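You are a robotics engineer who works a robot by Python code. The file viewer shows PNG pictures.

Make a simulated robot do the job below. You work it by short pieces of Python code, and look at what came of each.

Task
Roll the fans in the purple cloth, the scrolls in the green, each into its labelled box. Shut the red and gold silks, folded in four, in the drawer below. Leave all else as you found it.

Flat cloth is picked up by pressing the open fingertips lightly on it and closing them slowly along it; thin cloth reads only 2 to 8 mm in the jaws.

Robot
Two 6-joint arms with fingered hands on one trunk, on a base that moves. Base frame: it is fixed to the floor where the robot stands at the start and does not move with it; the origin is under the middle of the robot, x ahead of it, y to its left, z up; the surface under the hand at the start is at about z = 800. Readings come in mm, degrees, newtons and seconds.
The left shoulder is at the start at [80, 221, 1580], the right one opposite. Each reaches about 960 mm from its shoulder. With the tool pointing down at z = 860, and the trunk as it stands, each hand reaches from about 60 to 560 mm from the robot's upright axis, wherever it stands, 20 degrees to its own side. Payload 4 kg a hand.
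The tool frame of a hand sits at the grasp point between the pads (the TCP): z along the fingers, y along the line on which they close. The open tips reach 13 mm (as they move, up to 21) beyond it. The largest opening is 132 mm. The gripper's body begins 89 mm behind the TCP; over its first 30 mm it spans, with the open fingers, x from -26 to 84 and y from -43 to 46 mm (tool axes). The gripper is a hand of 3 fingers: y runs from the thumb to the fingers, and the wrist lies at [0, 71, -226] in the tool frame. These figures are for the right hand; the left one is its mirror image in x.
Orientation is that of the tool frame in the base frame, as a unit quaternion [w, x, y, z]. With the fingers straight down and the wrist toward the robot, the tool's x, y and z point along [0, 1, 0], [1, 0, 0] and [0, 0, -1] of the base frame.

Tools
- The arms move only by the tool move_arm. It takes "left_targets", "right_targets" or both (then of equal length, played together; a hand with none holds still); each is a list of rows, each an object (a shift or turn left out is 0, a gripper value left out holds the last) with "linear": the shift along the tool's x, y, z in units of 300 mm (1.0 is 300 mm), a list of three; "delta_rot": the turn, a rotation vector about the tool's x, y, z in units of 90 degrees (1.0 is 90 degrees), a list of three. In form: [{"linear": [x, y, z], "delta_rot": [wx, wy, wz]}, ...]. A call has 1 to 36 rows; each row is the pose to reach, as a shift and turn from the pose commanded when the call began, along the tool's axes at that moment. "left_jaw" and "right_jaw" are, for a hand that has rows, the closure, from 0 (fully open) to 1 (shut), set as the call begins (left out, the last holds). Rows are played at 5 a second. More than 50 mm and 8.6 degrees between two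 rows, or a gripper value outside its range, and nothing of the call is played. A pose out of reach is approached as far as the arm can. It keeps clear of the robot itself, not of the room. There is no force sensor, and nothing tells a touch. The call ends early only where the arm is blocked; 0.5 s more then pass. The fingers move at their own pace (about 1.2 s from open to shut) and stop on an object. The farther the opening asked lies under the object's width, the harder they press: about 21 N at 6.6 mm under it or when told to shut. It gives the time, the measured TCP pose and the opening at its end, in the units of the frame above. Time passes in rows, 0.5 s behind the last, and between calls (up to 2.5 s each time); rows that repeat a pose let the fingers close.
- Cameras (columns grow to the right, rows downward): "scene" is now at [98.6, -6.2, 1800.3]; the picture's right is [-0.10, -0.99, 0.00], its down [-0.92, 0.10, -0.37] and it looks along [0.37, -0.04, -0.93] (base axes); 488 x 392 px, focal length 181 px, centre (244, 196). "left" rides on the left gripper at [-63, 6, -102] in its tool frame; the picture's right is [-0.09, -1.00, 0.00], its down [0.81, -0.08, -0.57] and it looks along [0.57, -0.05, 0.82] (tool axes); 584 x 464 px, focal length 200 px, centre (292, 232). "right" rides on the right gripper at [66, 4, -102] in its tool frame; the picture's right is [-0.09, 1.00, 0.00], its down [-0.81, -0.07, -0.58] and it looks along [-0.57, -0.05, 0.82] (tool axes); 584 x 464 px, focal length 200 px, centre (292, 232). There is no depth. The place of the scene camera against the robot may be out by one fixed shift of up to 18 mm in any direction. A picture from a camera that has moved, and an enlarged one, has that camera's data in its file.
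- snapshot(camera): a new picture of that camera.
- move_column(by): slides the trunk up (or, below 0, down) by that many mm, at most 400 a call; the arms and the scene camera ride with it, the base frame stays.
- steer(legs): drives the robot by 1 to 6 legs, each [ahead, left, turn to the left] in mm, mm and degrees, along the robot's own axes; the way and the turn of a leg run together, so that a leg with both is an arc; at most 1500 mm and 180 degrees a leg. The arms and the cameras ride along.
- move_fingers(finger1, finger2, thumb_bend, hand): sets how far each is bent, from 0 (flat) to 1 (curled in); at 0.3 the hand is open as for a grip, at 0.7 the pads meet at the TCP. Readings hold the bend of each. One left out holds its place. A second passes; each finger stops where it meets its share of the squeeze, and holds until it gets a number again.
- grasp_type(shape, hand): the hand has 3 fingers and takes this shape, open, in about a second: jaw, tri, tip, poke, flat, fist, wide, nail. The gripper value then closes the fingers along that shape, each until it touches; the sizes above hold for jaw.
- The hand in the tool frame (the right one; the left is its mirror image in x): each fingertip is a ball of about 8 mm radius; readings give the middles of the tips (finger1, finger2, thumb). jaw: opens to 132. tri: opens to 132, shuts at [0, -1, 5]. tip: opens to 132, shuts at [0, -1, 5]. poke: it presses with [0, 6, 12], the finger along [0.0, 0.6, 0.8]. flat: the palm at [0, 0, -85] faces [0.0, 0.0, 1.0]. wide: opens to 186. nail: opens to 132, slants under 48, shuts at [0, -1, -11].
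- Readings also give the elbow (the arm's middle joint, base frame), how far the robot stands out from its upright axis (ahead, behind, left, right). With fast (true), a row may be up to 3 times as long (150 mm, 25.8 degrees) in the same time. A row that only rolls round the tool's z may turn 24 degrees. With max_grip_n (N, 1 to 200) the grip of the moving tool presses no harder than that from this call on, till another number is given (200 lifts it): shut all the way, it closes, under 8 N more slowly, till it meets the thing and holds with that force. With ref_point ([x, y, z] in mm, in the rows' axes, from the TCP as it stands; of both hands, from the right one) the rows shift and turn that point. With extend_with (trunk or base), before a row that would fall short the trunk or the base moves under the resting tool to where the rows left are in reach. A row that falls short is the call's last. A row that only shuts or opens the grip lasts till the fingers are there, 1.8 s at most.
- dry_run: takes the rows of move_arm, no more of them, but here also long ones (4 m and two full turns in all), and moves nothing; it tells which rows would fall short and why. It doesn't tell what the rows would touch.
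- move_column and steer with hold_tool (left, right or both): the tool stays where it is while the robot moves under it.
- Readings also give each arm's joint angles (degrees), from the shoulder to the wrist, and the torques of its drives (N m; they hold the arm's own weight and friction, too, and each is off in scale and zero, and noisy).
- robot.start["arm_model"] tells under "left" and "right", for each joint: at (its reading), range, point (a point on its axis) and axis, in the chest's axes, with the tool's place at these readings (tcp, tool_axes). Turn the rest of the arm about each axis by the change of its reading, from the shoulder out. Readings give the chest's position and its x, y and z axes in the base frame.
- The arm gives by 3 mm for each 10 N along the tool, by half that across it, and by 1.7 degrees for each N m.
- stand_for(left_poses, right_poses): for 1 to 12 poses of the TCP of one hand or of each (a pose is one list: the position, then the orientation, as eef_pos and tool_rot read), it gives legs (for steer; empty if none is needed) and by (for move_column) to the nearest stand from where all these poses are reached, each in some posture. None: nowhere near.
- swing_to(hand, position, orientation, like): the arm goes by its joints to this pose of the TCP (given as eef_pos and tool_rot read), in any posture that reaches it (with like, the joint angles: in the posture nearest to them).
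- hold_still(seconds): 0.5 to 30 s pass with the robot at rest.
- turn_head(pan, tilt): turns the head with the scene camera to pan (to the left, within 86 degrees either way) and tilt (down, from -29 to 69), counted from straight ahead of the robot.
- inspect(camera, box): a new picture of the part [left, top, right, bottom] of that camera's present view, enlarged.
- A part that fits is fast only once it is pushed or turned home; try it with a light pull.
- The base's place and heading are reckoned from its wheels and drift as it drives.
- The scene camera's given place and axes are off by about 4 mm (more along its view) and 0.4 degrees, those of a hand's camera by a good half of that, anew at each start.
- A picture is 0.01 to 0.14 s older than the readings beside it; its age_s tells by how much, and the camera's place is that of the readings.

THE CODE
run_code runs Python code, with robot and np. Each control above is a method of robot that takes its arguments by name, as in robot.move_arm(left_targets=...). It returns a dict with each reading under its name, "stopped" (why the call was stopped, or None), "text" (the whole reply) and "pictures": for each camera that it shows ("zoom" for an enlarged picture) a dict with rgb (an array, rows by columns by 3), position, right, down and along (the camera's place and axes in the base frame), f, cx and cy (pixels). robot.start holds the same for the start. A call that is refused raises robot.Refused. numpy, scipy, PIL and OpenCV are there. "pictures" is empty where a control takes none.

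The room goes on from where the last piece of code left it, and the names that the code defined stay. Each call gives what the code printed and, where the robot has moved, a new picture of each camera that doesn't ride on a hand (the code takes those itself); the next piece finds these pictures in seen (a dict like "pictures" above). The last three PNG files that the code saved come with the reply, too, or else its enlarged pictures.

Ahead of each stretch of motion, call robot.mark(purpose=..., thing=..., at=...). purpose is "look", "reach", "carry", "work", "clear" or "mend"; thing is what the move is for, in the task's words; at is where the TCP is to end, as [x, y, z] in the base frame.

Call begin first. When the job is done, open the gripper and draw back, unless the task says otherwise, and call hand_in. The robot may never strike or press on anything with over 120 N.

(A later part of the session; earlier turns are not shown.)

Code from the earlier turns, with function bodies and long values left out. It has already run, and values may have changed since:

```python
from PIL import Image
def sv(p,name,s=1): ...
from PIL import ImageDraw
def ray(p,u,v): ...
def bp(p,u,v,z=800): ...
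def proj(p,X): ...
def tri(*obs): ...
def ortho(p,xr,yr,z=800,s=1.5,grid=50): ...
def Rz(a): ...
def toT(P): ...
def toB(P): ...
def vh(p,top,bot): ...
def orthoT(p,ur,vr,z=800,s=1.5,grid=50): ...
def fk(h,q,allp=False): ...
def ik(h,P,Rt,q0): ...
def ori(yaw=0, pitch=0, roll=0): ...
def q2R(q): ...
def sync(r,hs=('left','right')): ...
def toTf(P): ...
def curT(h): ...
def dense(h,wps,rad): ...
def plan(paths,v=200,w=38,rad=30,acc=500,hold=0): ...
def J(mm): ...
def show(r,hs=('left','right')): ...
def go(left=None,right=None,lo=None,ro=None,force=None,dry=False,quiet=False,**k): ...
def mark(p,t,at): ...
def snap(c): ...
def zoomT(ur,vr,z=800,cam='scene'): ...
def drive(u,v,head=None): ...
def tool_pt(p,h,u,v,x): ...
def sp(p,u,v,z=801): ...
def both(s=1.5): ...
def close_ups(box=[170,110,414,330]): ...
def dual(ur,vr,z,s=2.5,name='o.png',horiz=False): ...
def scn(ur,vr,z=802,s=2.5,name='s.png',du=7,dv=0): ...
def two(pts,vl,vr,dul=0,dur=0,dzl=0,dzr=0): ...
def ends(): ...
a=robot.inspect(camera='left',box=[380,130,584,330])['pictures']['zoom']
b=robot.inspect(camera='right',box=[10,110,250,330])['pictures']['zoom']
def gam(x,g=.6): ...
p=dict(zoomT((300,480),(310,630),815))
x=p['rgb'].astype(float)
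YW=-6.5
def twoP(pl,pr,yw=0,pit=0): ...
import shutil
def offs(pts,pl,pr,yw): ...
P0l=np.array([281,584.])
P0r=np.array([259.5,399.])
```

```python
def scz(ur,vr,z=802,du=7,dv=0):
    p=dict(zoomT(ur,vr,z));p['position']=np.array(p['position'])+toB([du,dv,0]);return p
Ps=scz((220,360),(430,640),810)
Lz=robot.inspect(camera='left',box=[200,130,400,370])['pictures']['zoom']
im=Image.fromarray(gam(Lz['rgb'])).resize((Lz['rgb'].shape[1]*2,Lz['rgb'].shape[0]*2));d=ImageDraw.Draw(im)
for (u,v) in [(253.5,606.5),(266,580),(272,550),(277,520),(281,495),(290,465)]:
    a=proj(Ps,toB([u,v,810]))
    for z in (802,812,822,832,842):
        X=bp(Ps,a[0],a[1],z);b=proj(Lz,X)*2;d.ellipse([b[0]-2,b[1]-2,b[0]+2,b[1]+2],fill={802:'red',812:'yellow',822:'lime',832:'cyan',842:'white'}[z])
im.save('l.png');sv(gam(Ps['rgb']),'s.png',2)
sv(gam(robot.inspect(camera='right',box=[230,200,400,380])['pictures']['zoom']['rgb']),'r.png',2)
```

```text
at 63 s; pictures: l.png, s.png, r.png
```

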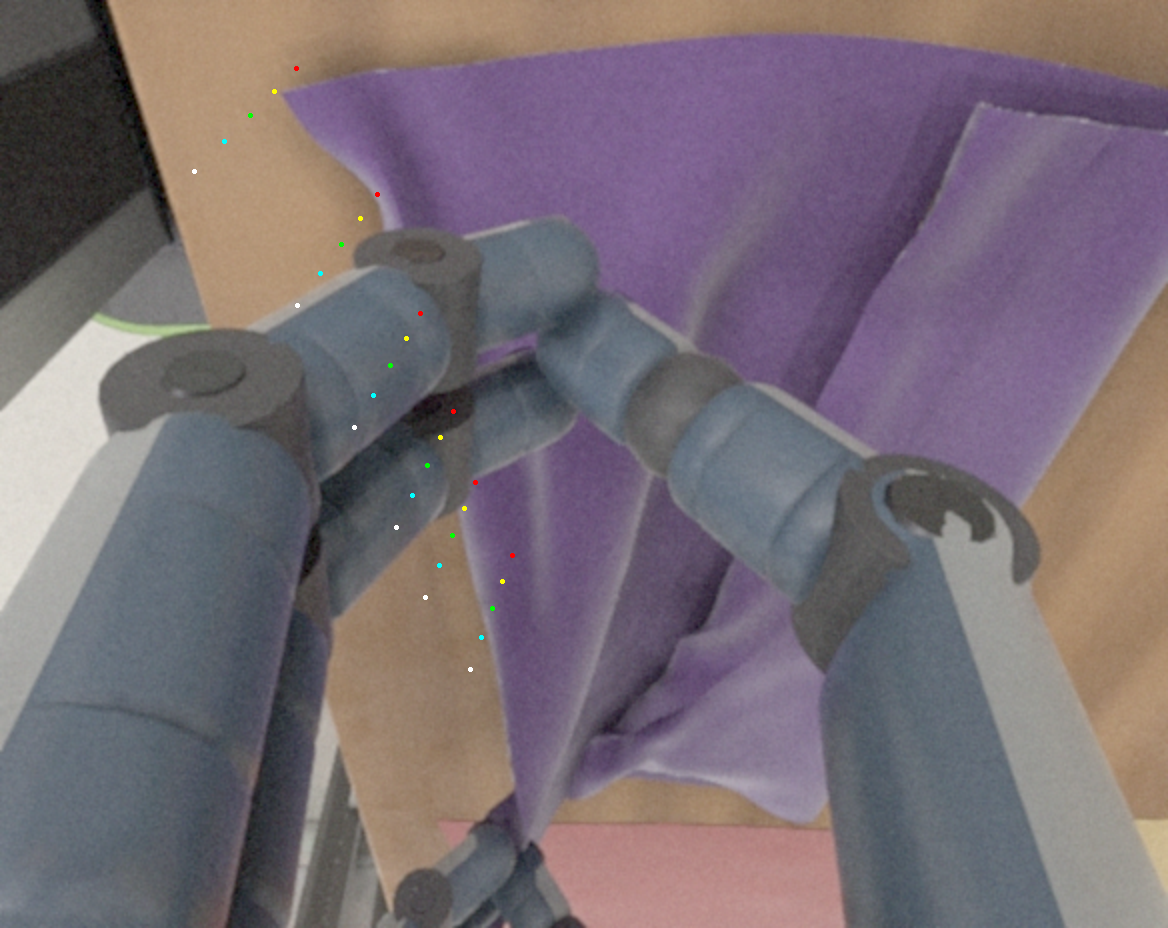

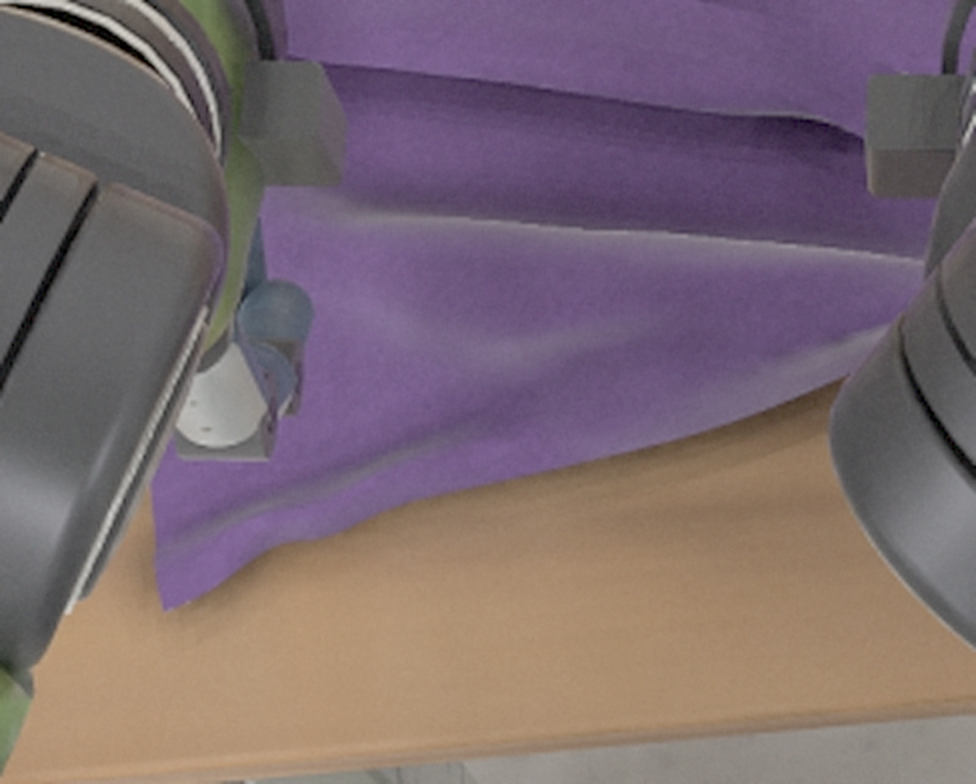

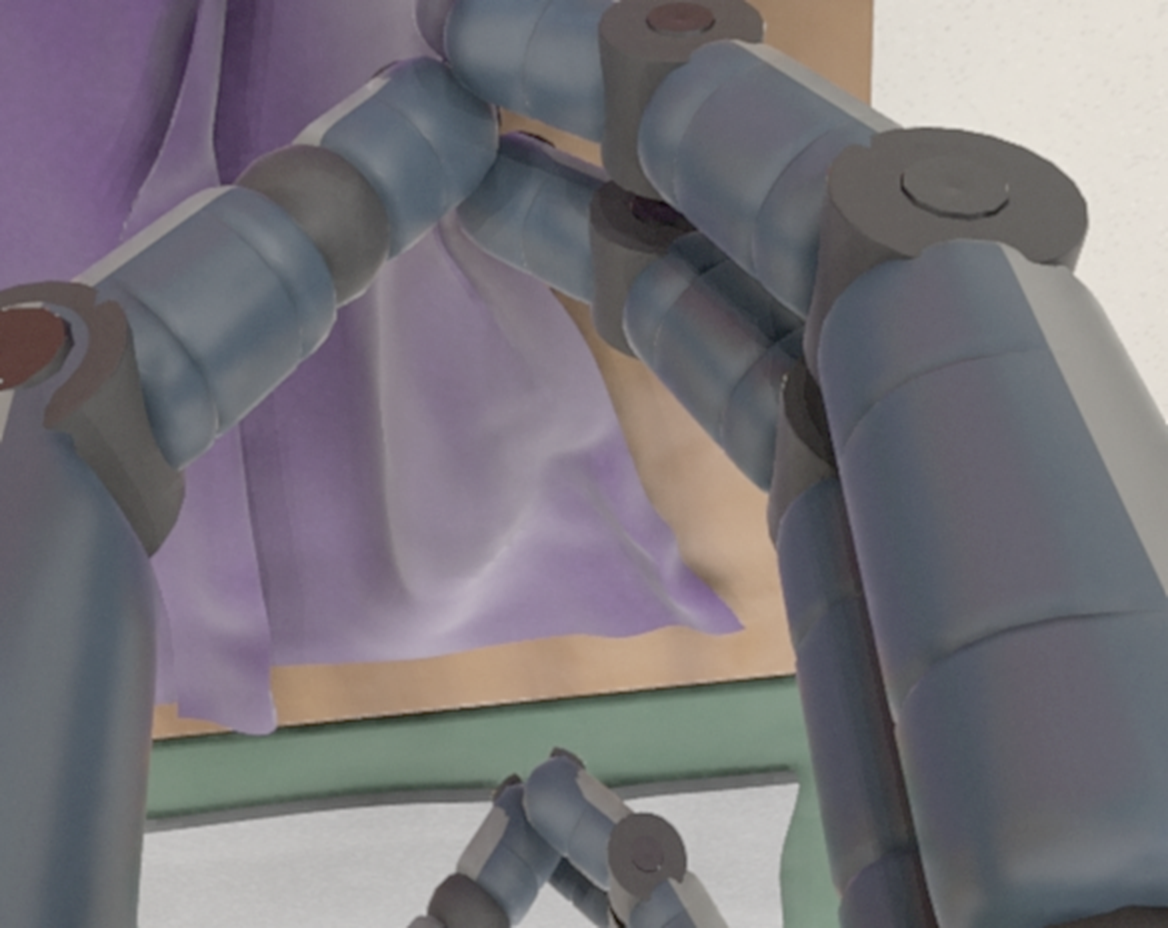

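```python
mark('mend','purple cloth',(295.5,567,813))
go(left=[((296,567,835),ori(-180)),((295.5,567,813.3),ori(-180))],lo=30,force=200,v=90,rad=10)
close_ups();shutil.copy('c.png','c0.png')
go(left=[((295.5,567,813.8),None)],lo=0,force=7,hold=5)
close_ups()
```

```text
left T [294.9 566.7 814.6] cmd [295.5 567.  813.3] gap 31.1 tips [[-11.6, 23.7, 4.6], [12.1, 22.4, 5.5], [0.5, -23.9, 3.8]] q [-37.1, -29.1, 0.0, 121.4, -26.0, -61.1, -137.2] tq [0.3, -1.8, 0.43, 5.72, 0.03, 0.29, 0.05]
t 64.7 stopped None chest 1410.6
left T [294.7 566.3 815.6] cmd [295.5 567.  813.8] gap 0.0 tips [[-12.0, 2.4, 6.1], [12.1, 9.5, 6.5], [0.0, -10.7, 5.0]] q [-37.1, -29.2, 0.0, 121.6, -25.9, -61.0, -137.2] tq [0.43, -1.88, 0.1, 4.27, -0.03, -0.1, 0.06]
t 66.6 stopped None chest 1410.4
at 67 s; pictures: scene, c0.png, c.png
```

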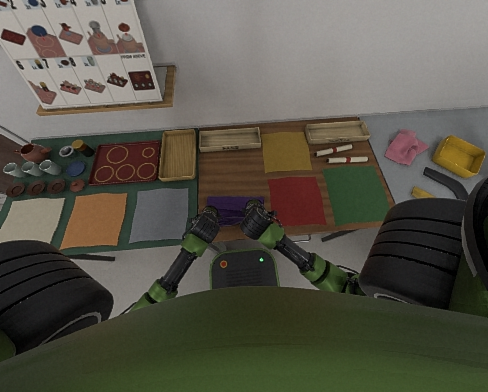

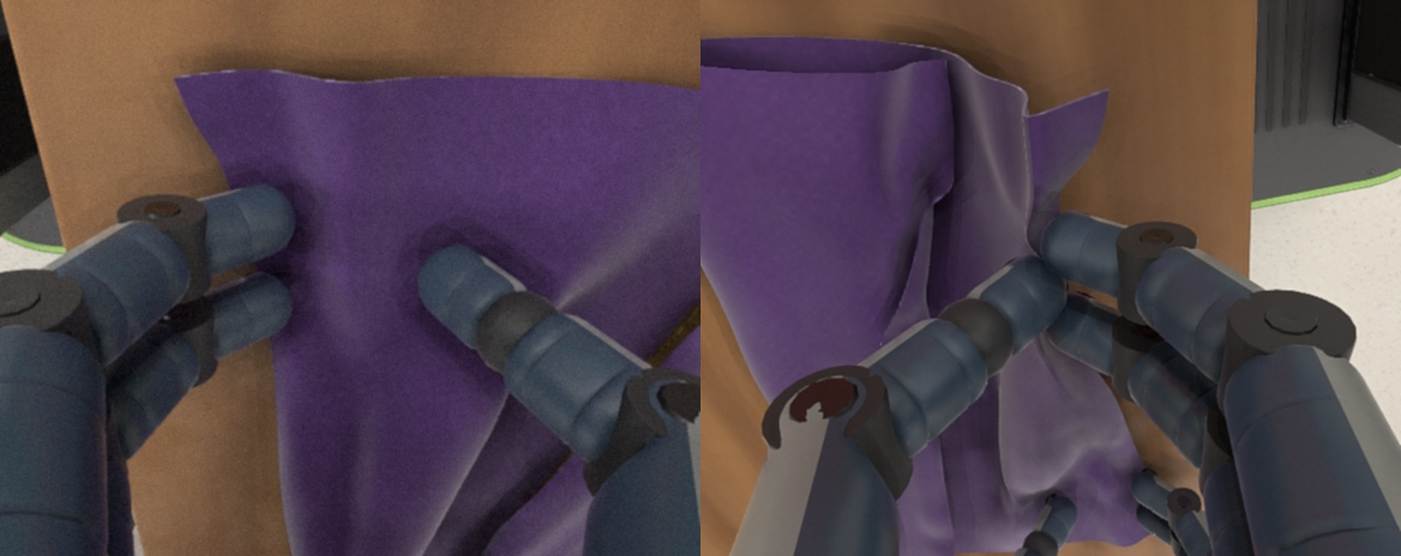

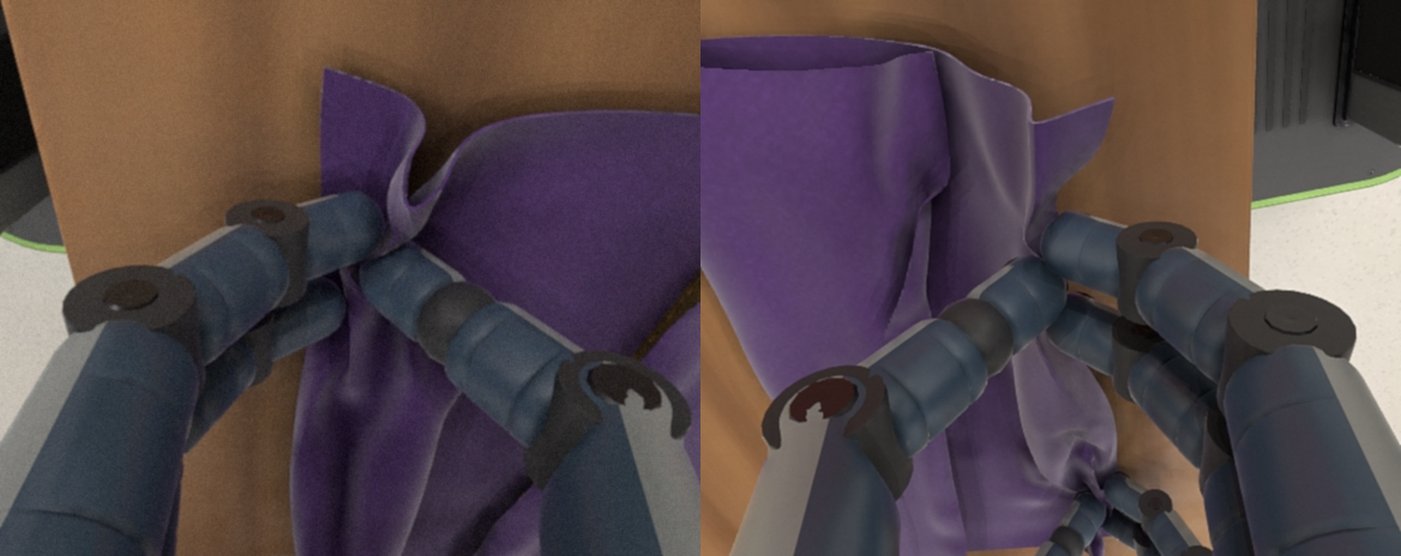

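```python
mark('work','purple cloth',(312,575,868))
go(left=[((297,568,830),None),((312,574,868),ori(-184))],v=80,rad=10)
both();_=scn((220,520),(300,660),812,s=3)
```

```text
left T [311.4 573.4 867.3] cmd [312. 574. 868.] gap 0.0 tips [[-12.3, 4.3, 4.6], [12.0, 4.7, 3.9], [-0.1, -6.9, 5.0]] q [-31.5, -27.8, 0.0, 129.5, -18.5, -66.1, -151.0] tq [0.22, -0.57, 0.61, 7.86, -0.16, 0.41, -0.09]
t 68.8 stopped None chest 1410.4
at 69 s; pictures: scene, l.png, r.png, s.png
```

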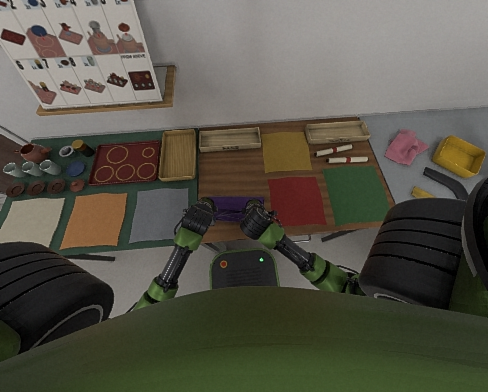

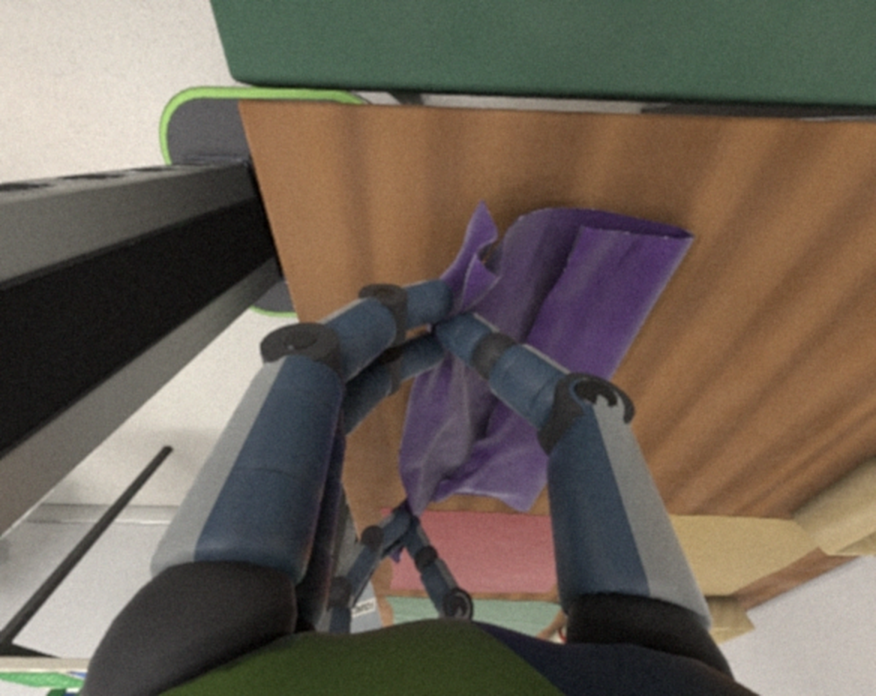

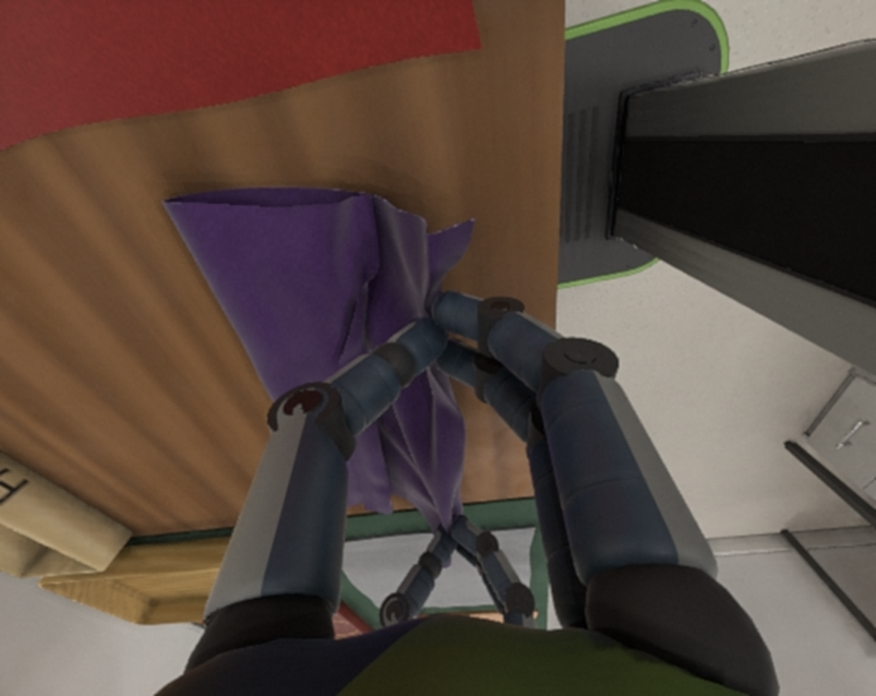

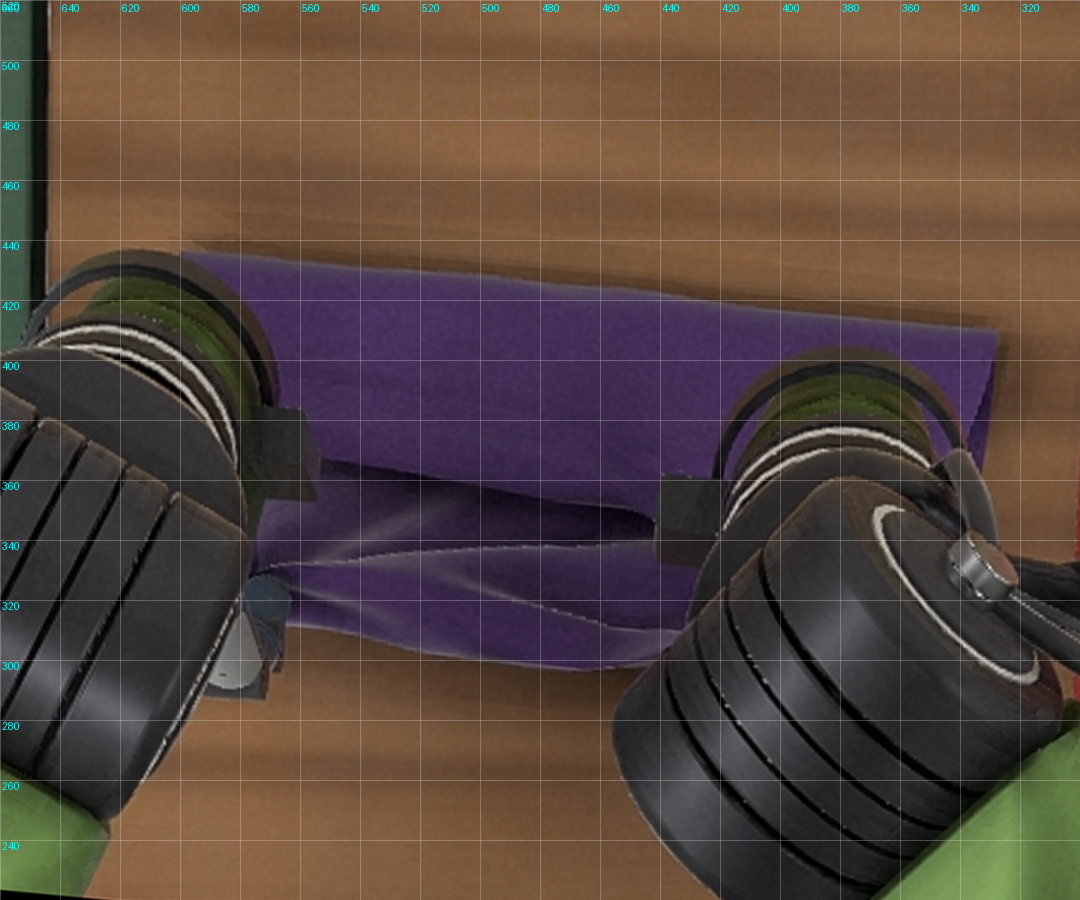

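```python
mark('work','purple cloth',(452,558,838))
pl=twoP([(345,574,890),(390,569,895),(430,562,872),(451,558,838)],[(322,389,890),(367,382,895),(409,375,872),(430,372,838)],-5.7)
go(v=90,rad=18,**pl)
ends();_=scn((320,520),(300,660),815,s=3)
```

```text
left T [450.7 557.9 837.3] cmd [451. 558. 838.] gap 0.0 tips [[-12.3, 4.3, 4.6], [12.0, 4.7, 3.9], [-0.1, -6.9, 5.0]] q [-21.1, -7.5, 0.0, 108.8, -10.7, -62.6, -163.5] tq [-0.16, 6.58, 0.08, 7.69, -0.25, 0.54, -0.03]
right T [430.9 372.  837.4] cmd [430. 372. 838.] gap 0.0 tips [[12.2, 4.7, 6.3], [-11.4, 4.0, 5.6], [-0.1, -6.2, 4.8]] q [-25.4, -9.5, 0.0, 110.7, -21.6, -67.3, -145.9] tq [-1.85, 6.49, -0.56, 7.11, -0.47, 0.4, 0.0]
t 71.9 stopped None chest 1410.4
at 74 s; pictures: scene, c.png, s.png
```

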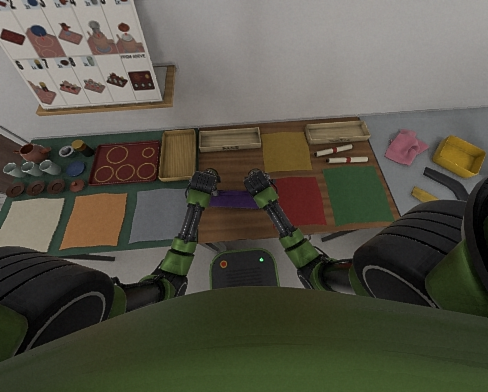

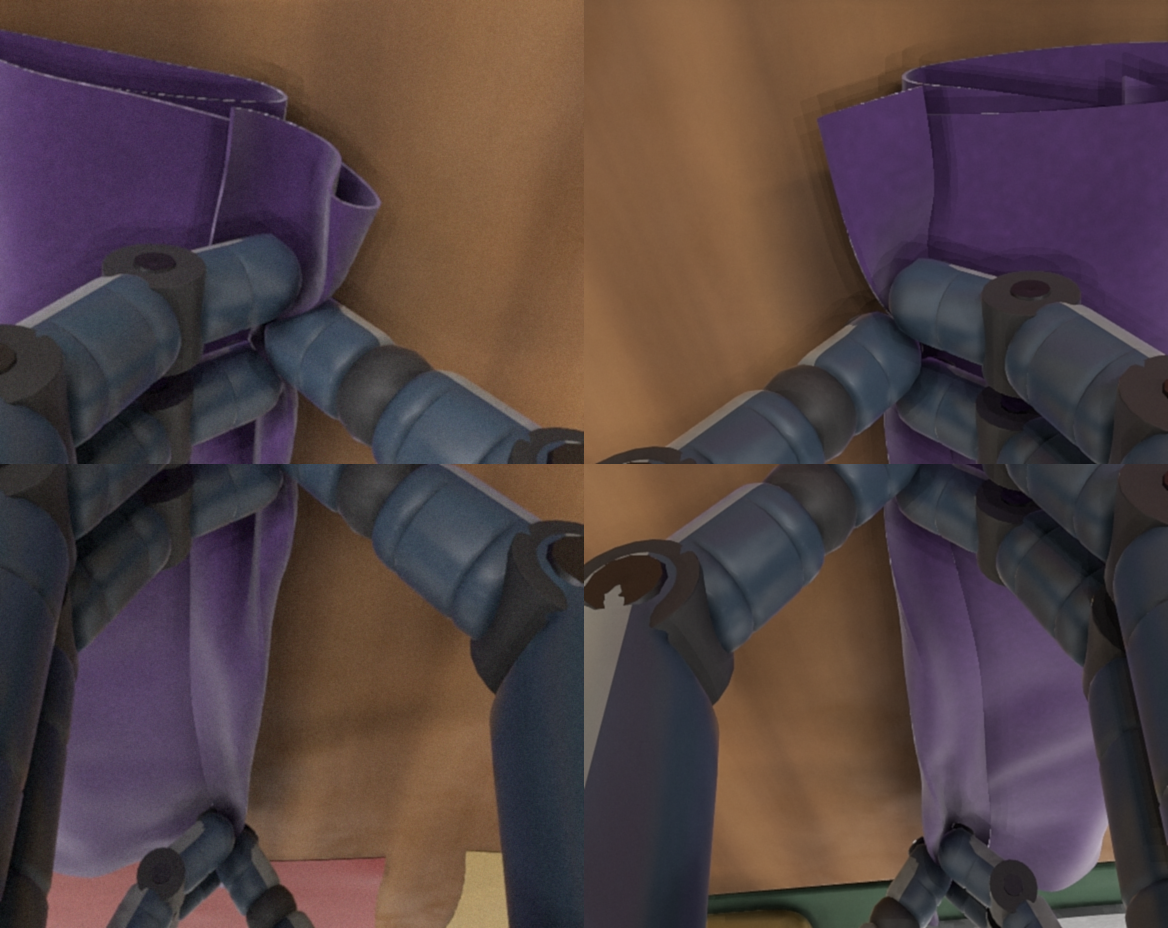

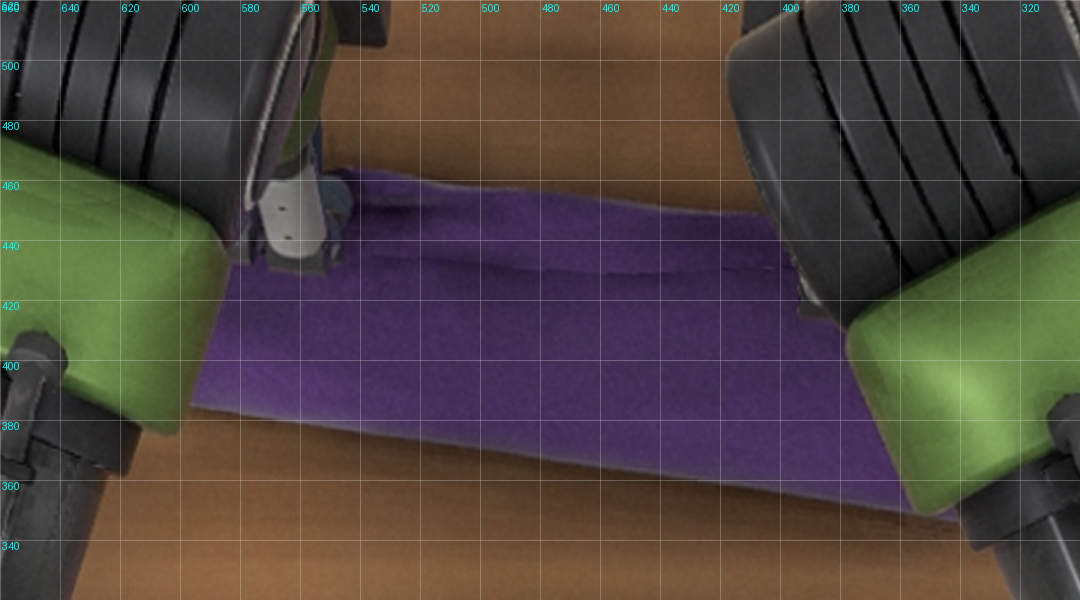

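```python
mark('clear','purple cloth',(490,554,835))
pl=twoP([(462,557,835),(474,556,823),(490,554,820),(497,553.5,840)],[(441,371,835),(453,370,823),(469,368,820),(476,367.5,840)],-5.7)
go(v=45,rad=6,lo=22,ro=22,force=200,**pl)
both();_=scn((320,520),(300,660),815,s=3)
```

```text
left T [496.7 553.9 838.7] cmd [497.  553.5 840. ] gap 22.4 tips [[-11.8, 19.1, 5.1], [11.8, 19.0, 5.1], [-0.7, -19.9, 4.4]] q [-19.3, -0.7, 0.0, 102.1, -9.4, -62.2, -165.6] tq [0.4, 10.08, 0.38, 7.37, -0.05, 0.36, -0.07]
right T [476.6 367.5 839.7] cmd [476.  367.5 840. ] gap 22.3 tips [[12.2, 19.0, 5.8], [-12.2, 18.4, 4.8], [-0.2, -21.4, 4.3]] q [-21.5, -3.4, 0.0, 105.1, -19.3, -66.3, -149.9] tq [-1.28, 9.36, -0.52, 7.48, -0.26, 0.27, -0.07]
t 76.6 stopped None chest 1410.4
at 77 s; pictures: scene, l.png, r.png, s.png
```

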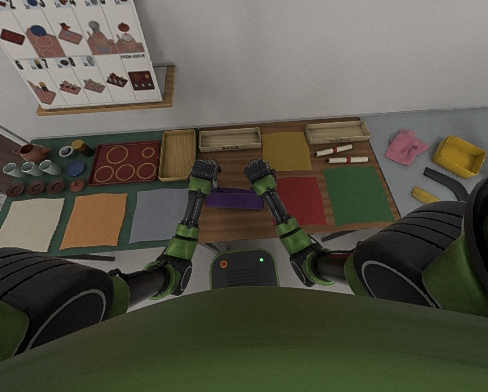

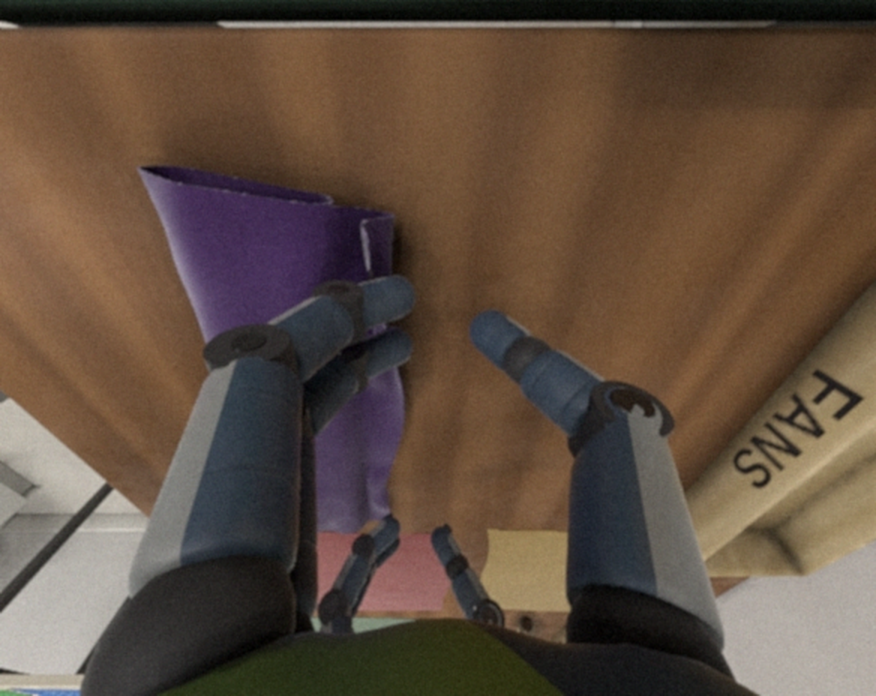

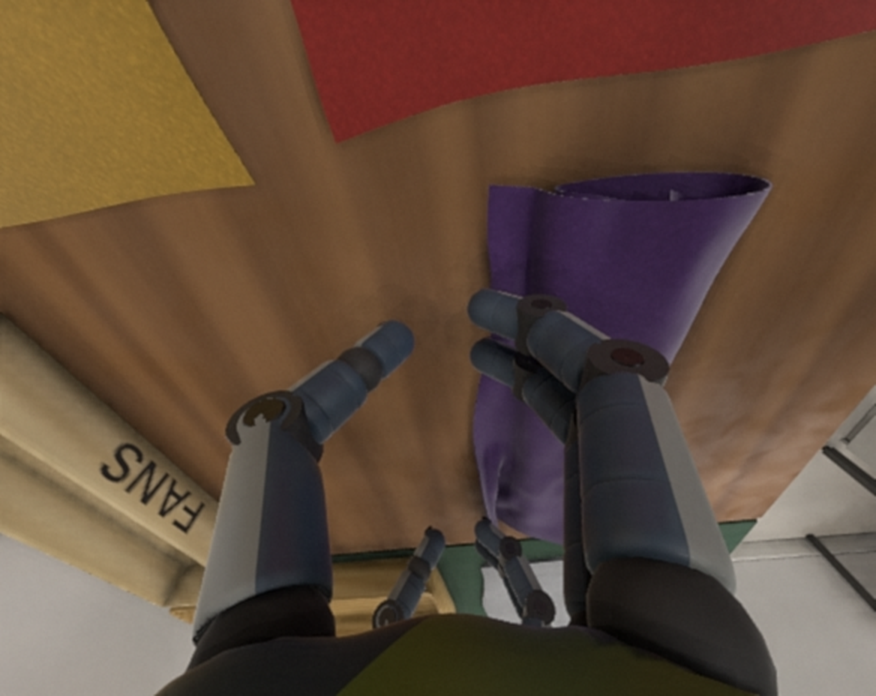

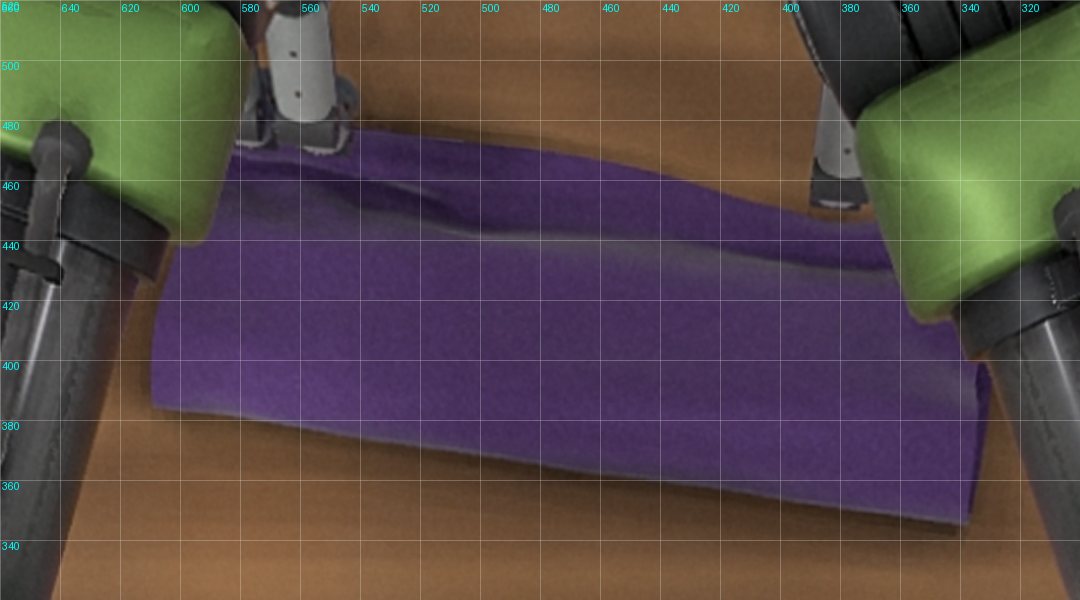

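```python
mark('reach','fans',(411,534,817))
pl=twoP([(470,548,856),(420,536,856),(411,534,843)],[(452,380,856),(404,402,856),(395,404,843)],-7)
r=go(dry=True,v=120,**pl)
if 'fall short' not in r['text']:
    go(v=120,rad=15,lo=92,ro=92,**pl)
    dual((320,500),(300,640),812,s=3);both()
```

```text
6 rows every row is in reach
left fingertips at the last pose, as now bent (base frame): [[532.0, 415.0, 837.0], [523.0, 393.0, 837.0], [563.0, 388.0, 838.0]]
right fingertips at the last pose, as now bent (base frame): [[471.0, 273.0, 838.0], [480.0, 295.0, 838.0], [512.0, 268.0, 839.0]]
left T [410.9 533.9 842.4] cmd [411. 534. 843.] gap 93.2 tips [[-11.8, 54.1, 4.9], [12.2, 53.5, 5.4], [0.4, -54.7, 4.4]] q [-27.8, -11.5, 0.0, 113.4, -14.4, -64.3, -157.6] tq [0.09, 5.29, 0.3, 6.79, -0.06, 0.46, -0.08]
right T [396.1 404.2 842.9] cmd [395. 404. 843.] gap 93.2 tips [[12.2, 53.9, 5.0], [-12.3, 53.7, 6.0], [0.1, -54.3, 3.7]] q [-33.9, -11.4, 0.0, 113.3, -26.6, -71.7, -137.2] tq [-1.24, 5.99, -0.59, 6.91, -0.28, 0.32, -0.1]
t 78.3 stopped None chest 1410.4
at 78 s; pictures: scene, o.png, l.png, r.png
```

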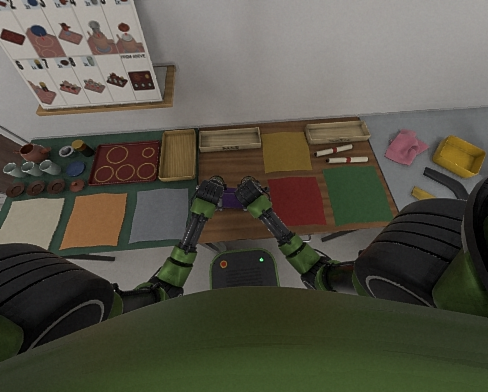

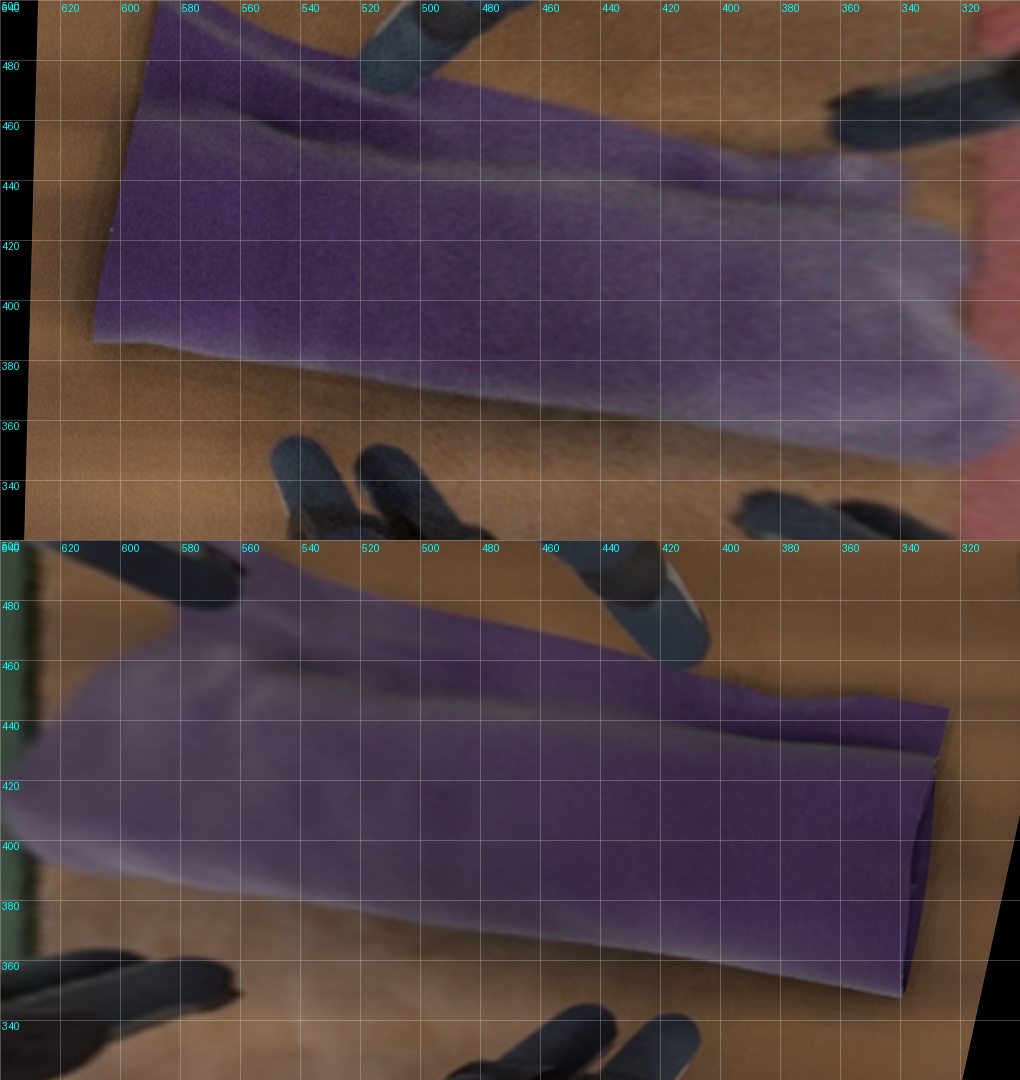

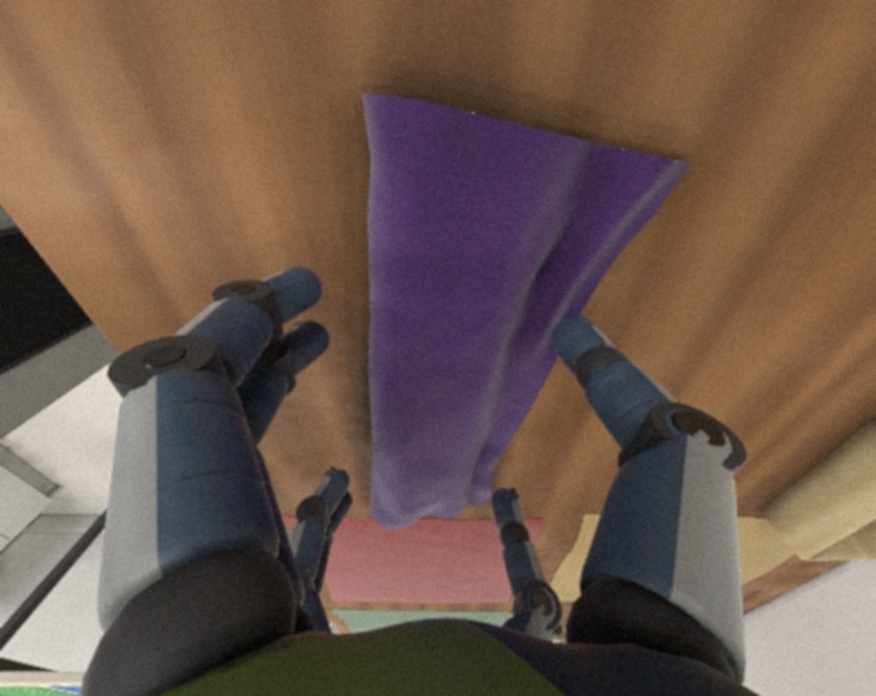

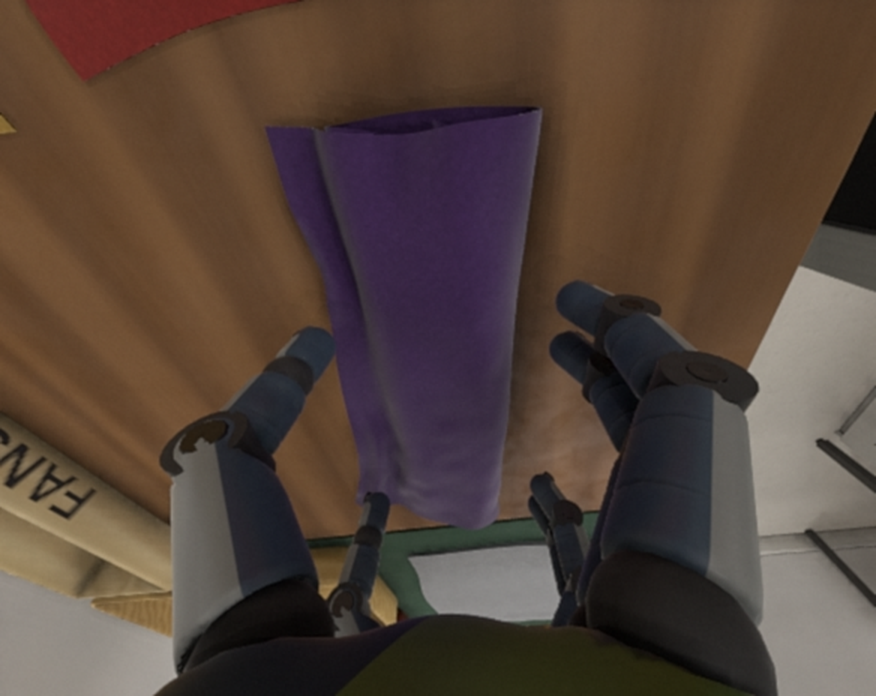

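```python
go(v=60,quiet=True,**twoP([(411,534,817.5)],[(395,404,817)],-7))
go(lo=0,ro=0,force=7,hold=2,**twoP([(411,534,817.5)],[(395,404,817)],-7))
both()
```

```text
left T [410.4 534.3 817. ] cmd [411.  534.  817.5] gap 46.8 tips [[-12.0, 30.9, 5.2], [11.7, 30.8, 5.9], [-0.5, -35.2, 3.5]] q [-27.7, -11.8, 0.0, 109.4, -14.9, -60.2, -156.5] tq [0.16, 4.98, 0.57, 6.98, -0.14, 0.42, -0.07]
right T [395.6 404.4 816.3] cmd [395. 404. 817.] gap 52.2 tips [[12.3, 33.9, 5.3], [-11.8, 33.1, 5.2], [0.3, -36.2, 3.5]] q [-33.9, -11.6, 0.0, 109.1, -27.3, -67.8, -135.0] tq [-1.81, 5.67, -0.31, 7.42, -0.5, 0.28, -0.07]
t 81.8 stopped None chest 1410.4
at 83 s; pictures: scene, l.png, r.png
```

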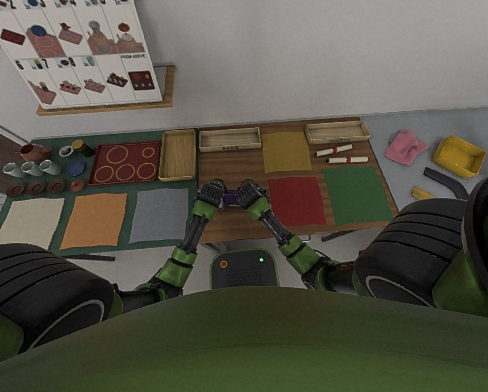

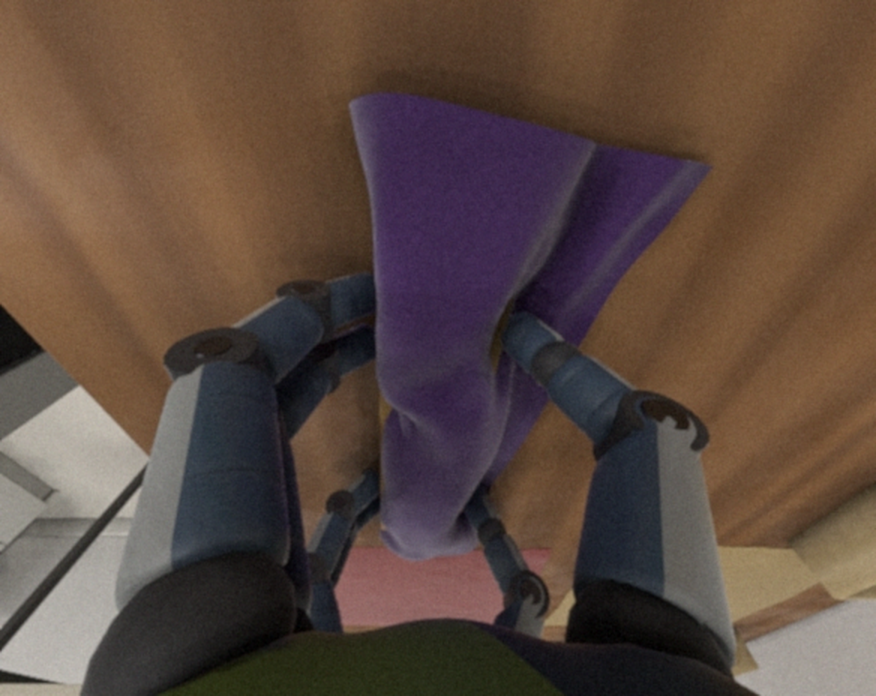

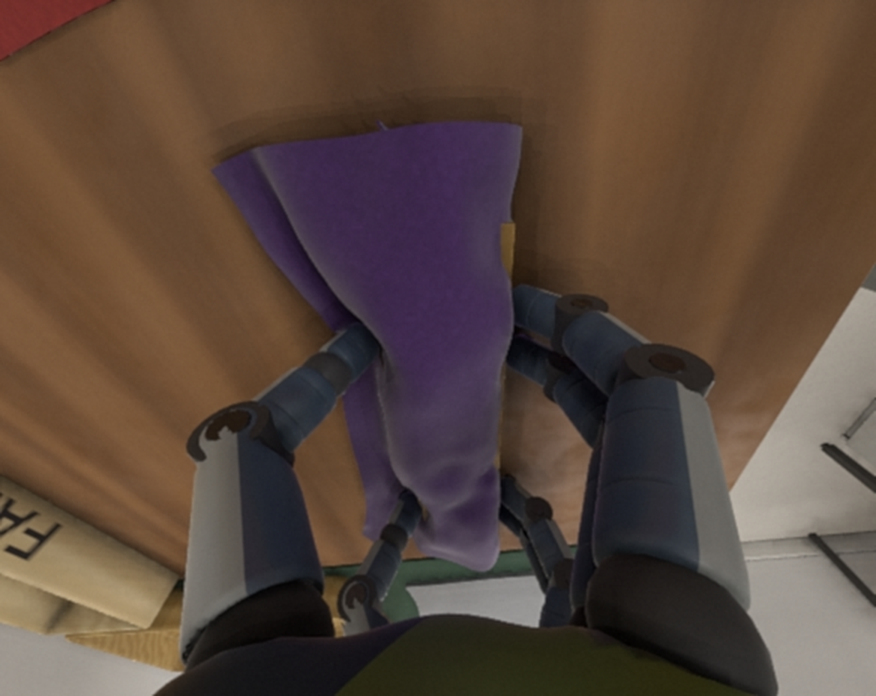

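```python
a=robot.inspect(camera='left',box=[200,150,400,380])['pictures']['zoom'];b=robot.inspect(camera='right',box=[200,110,420,360])['pictures']['zoom']
sv(gam(a['rgb']),'l.png',2);sv(gam(b['rgb']),'r.png',2)
sv(gam(zoomT((330,490),(420,520),812)['rgb']),'s.png',2)
```

```text
at 87 s; pictures: l.png, r.png, s.png
```

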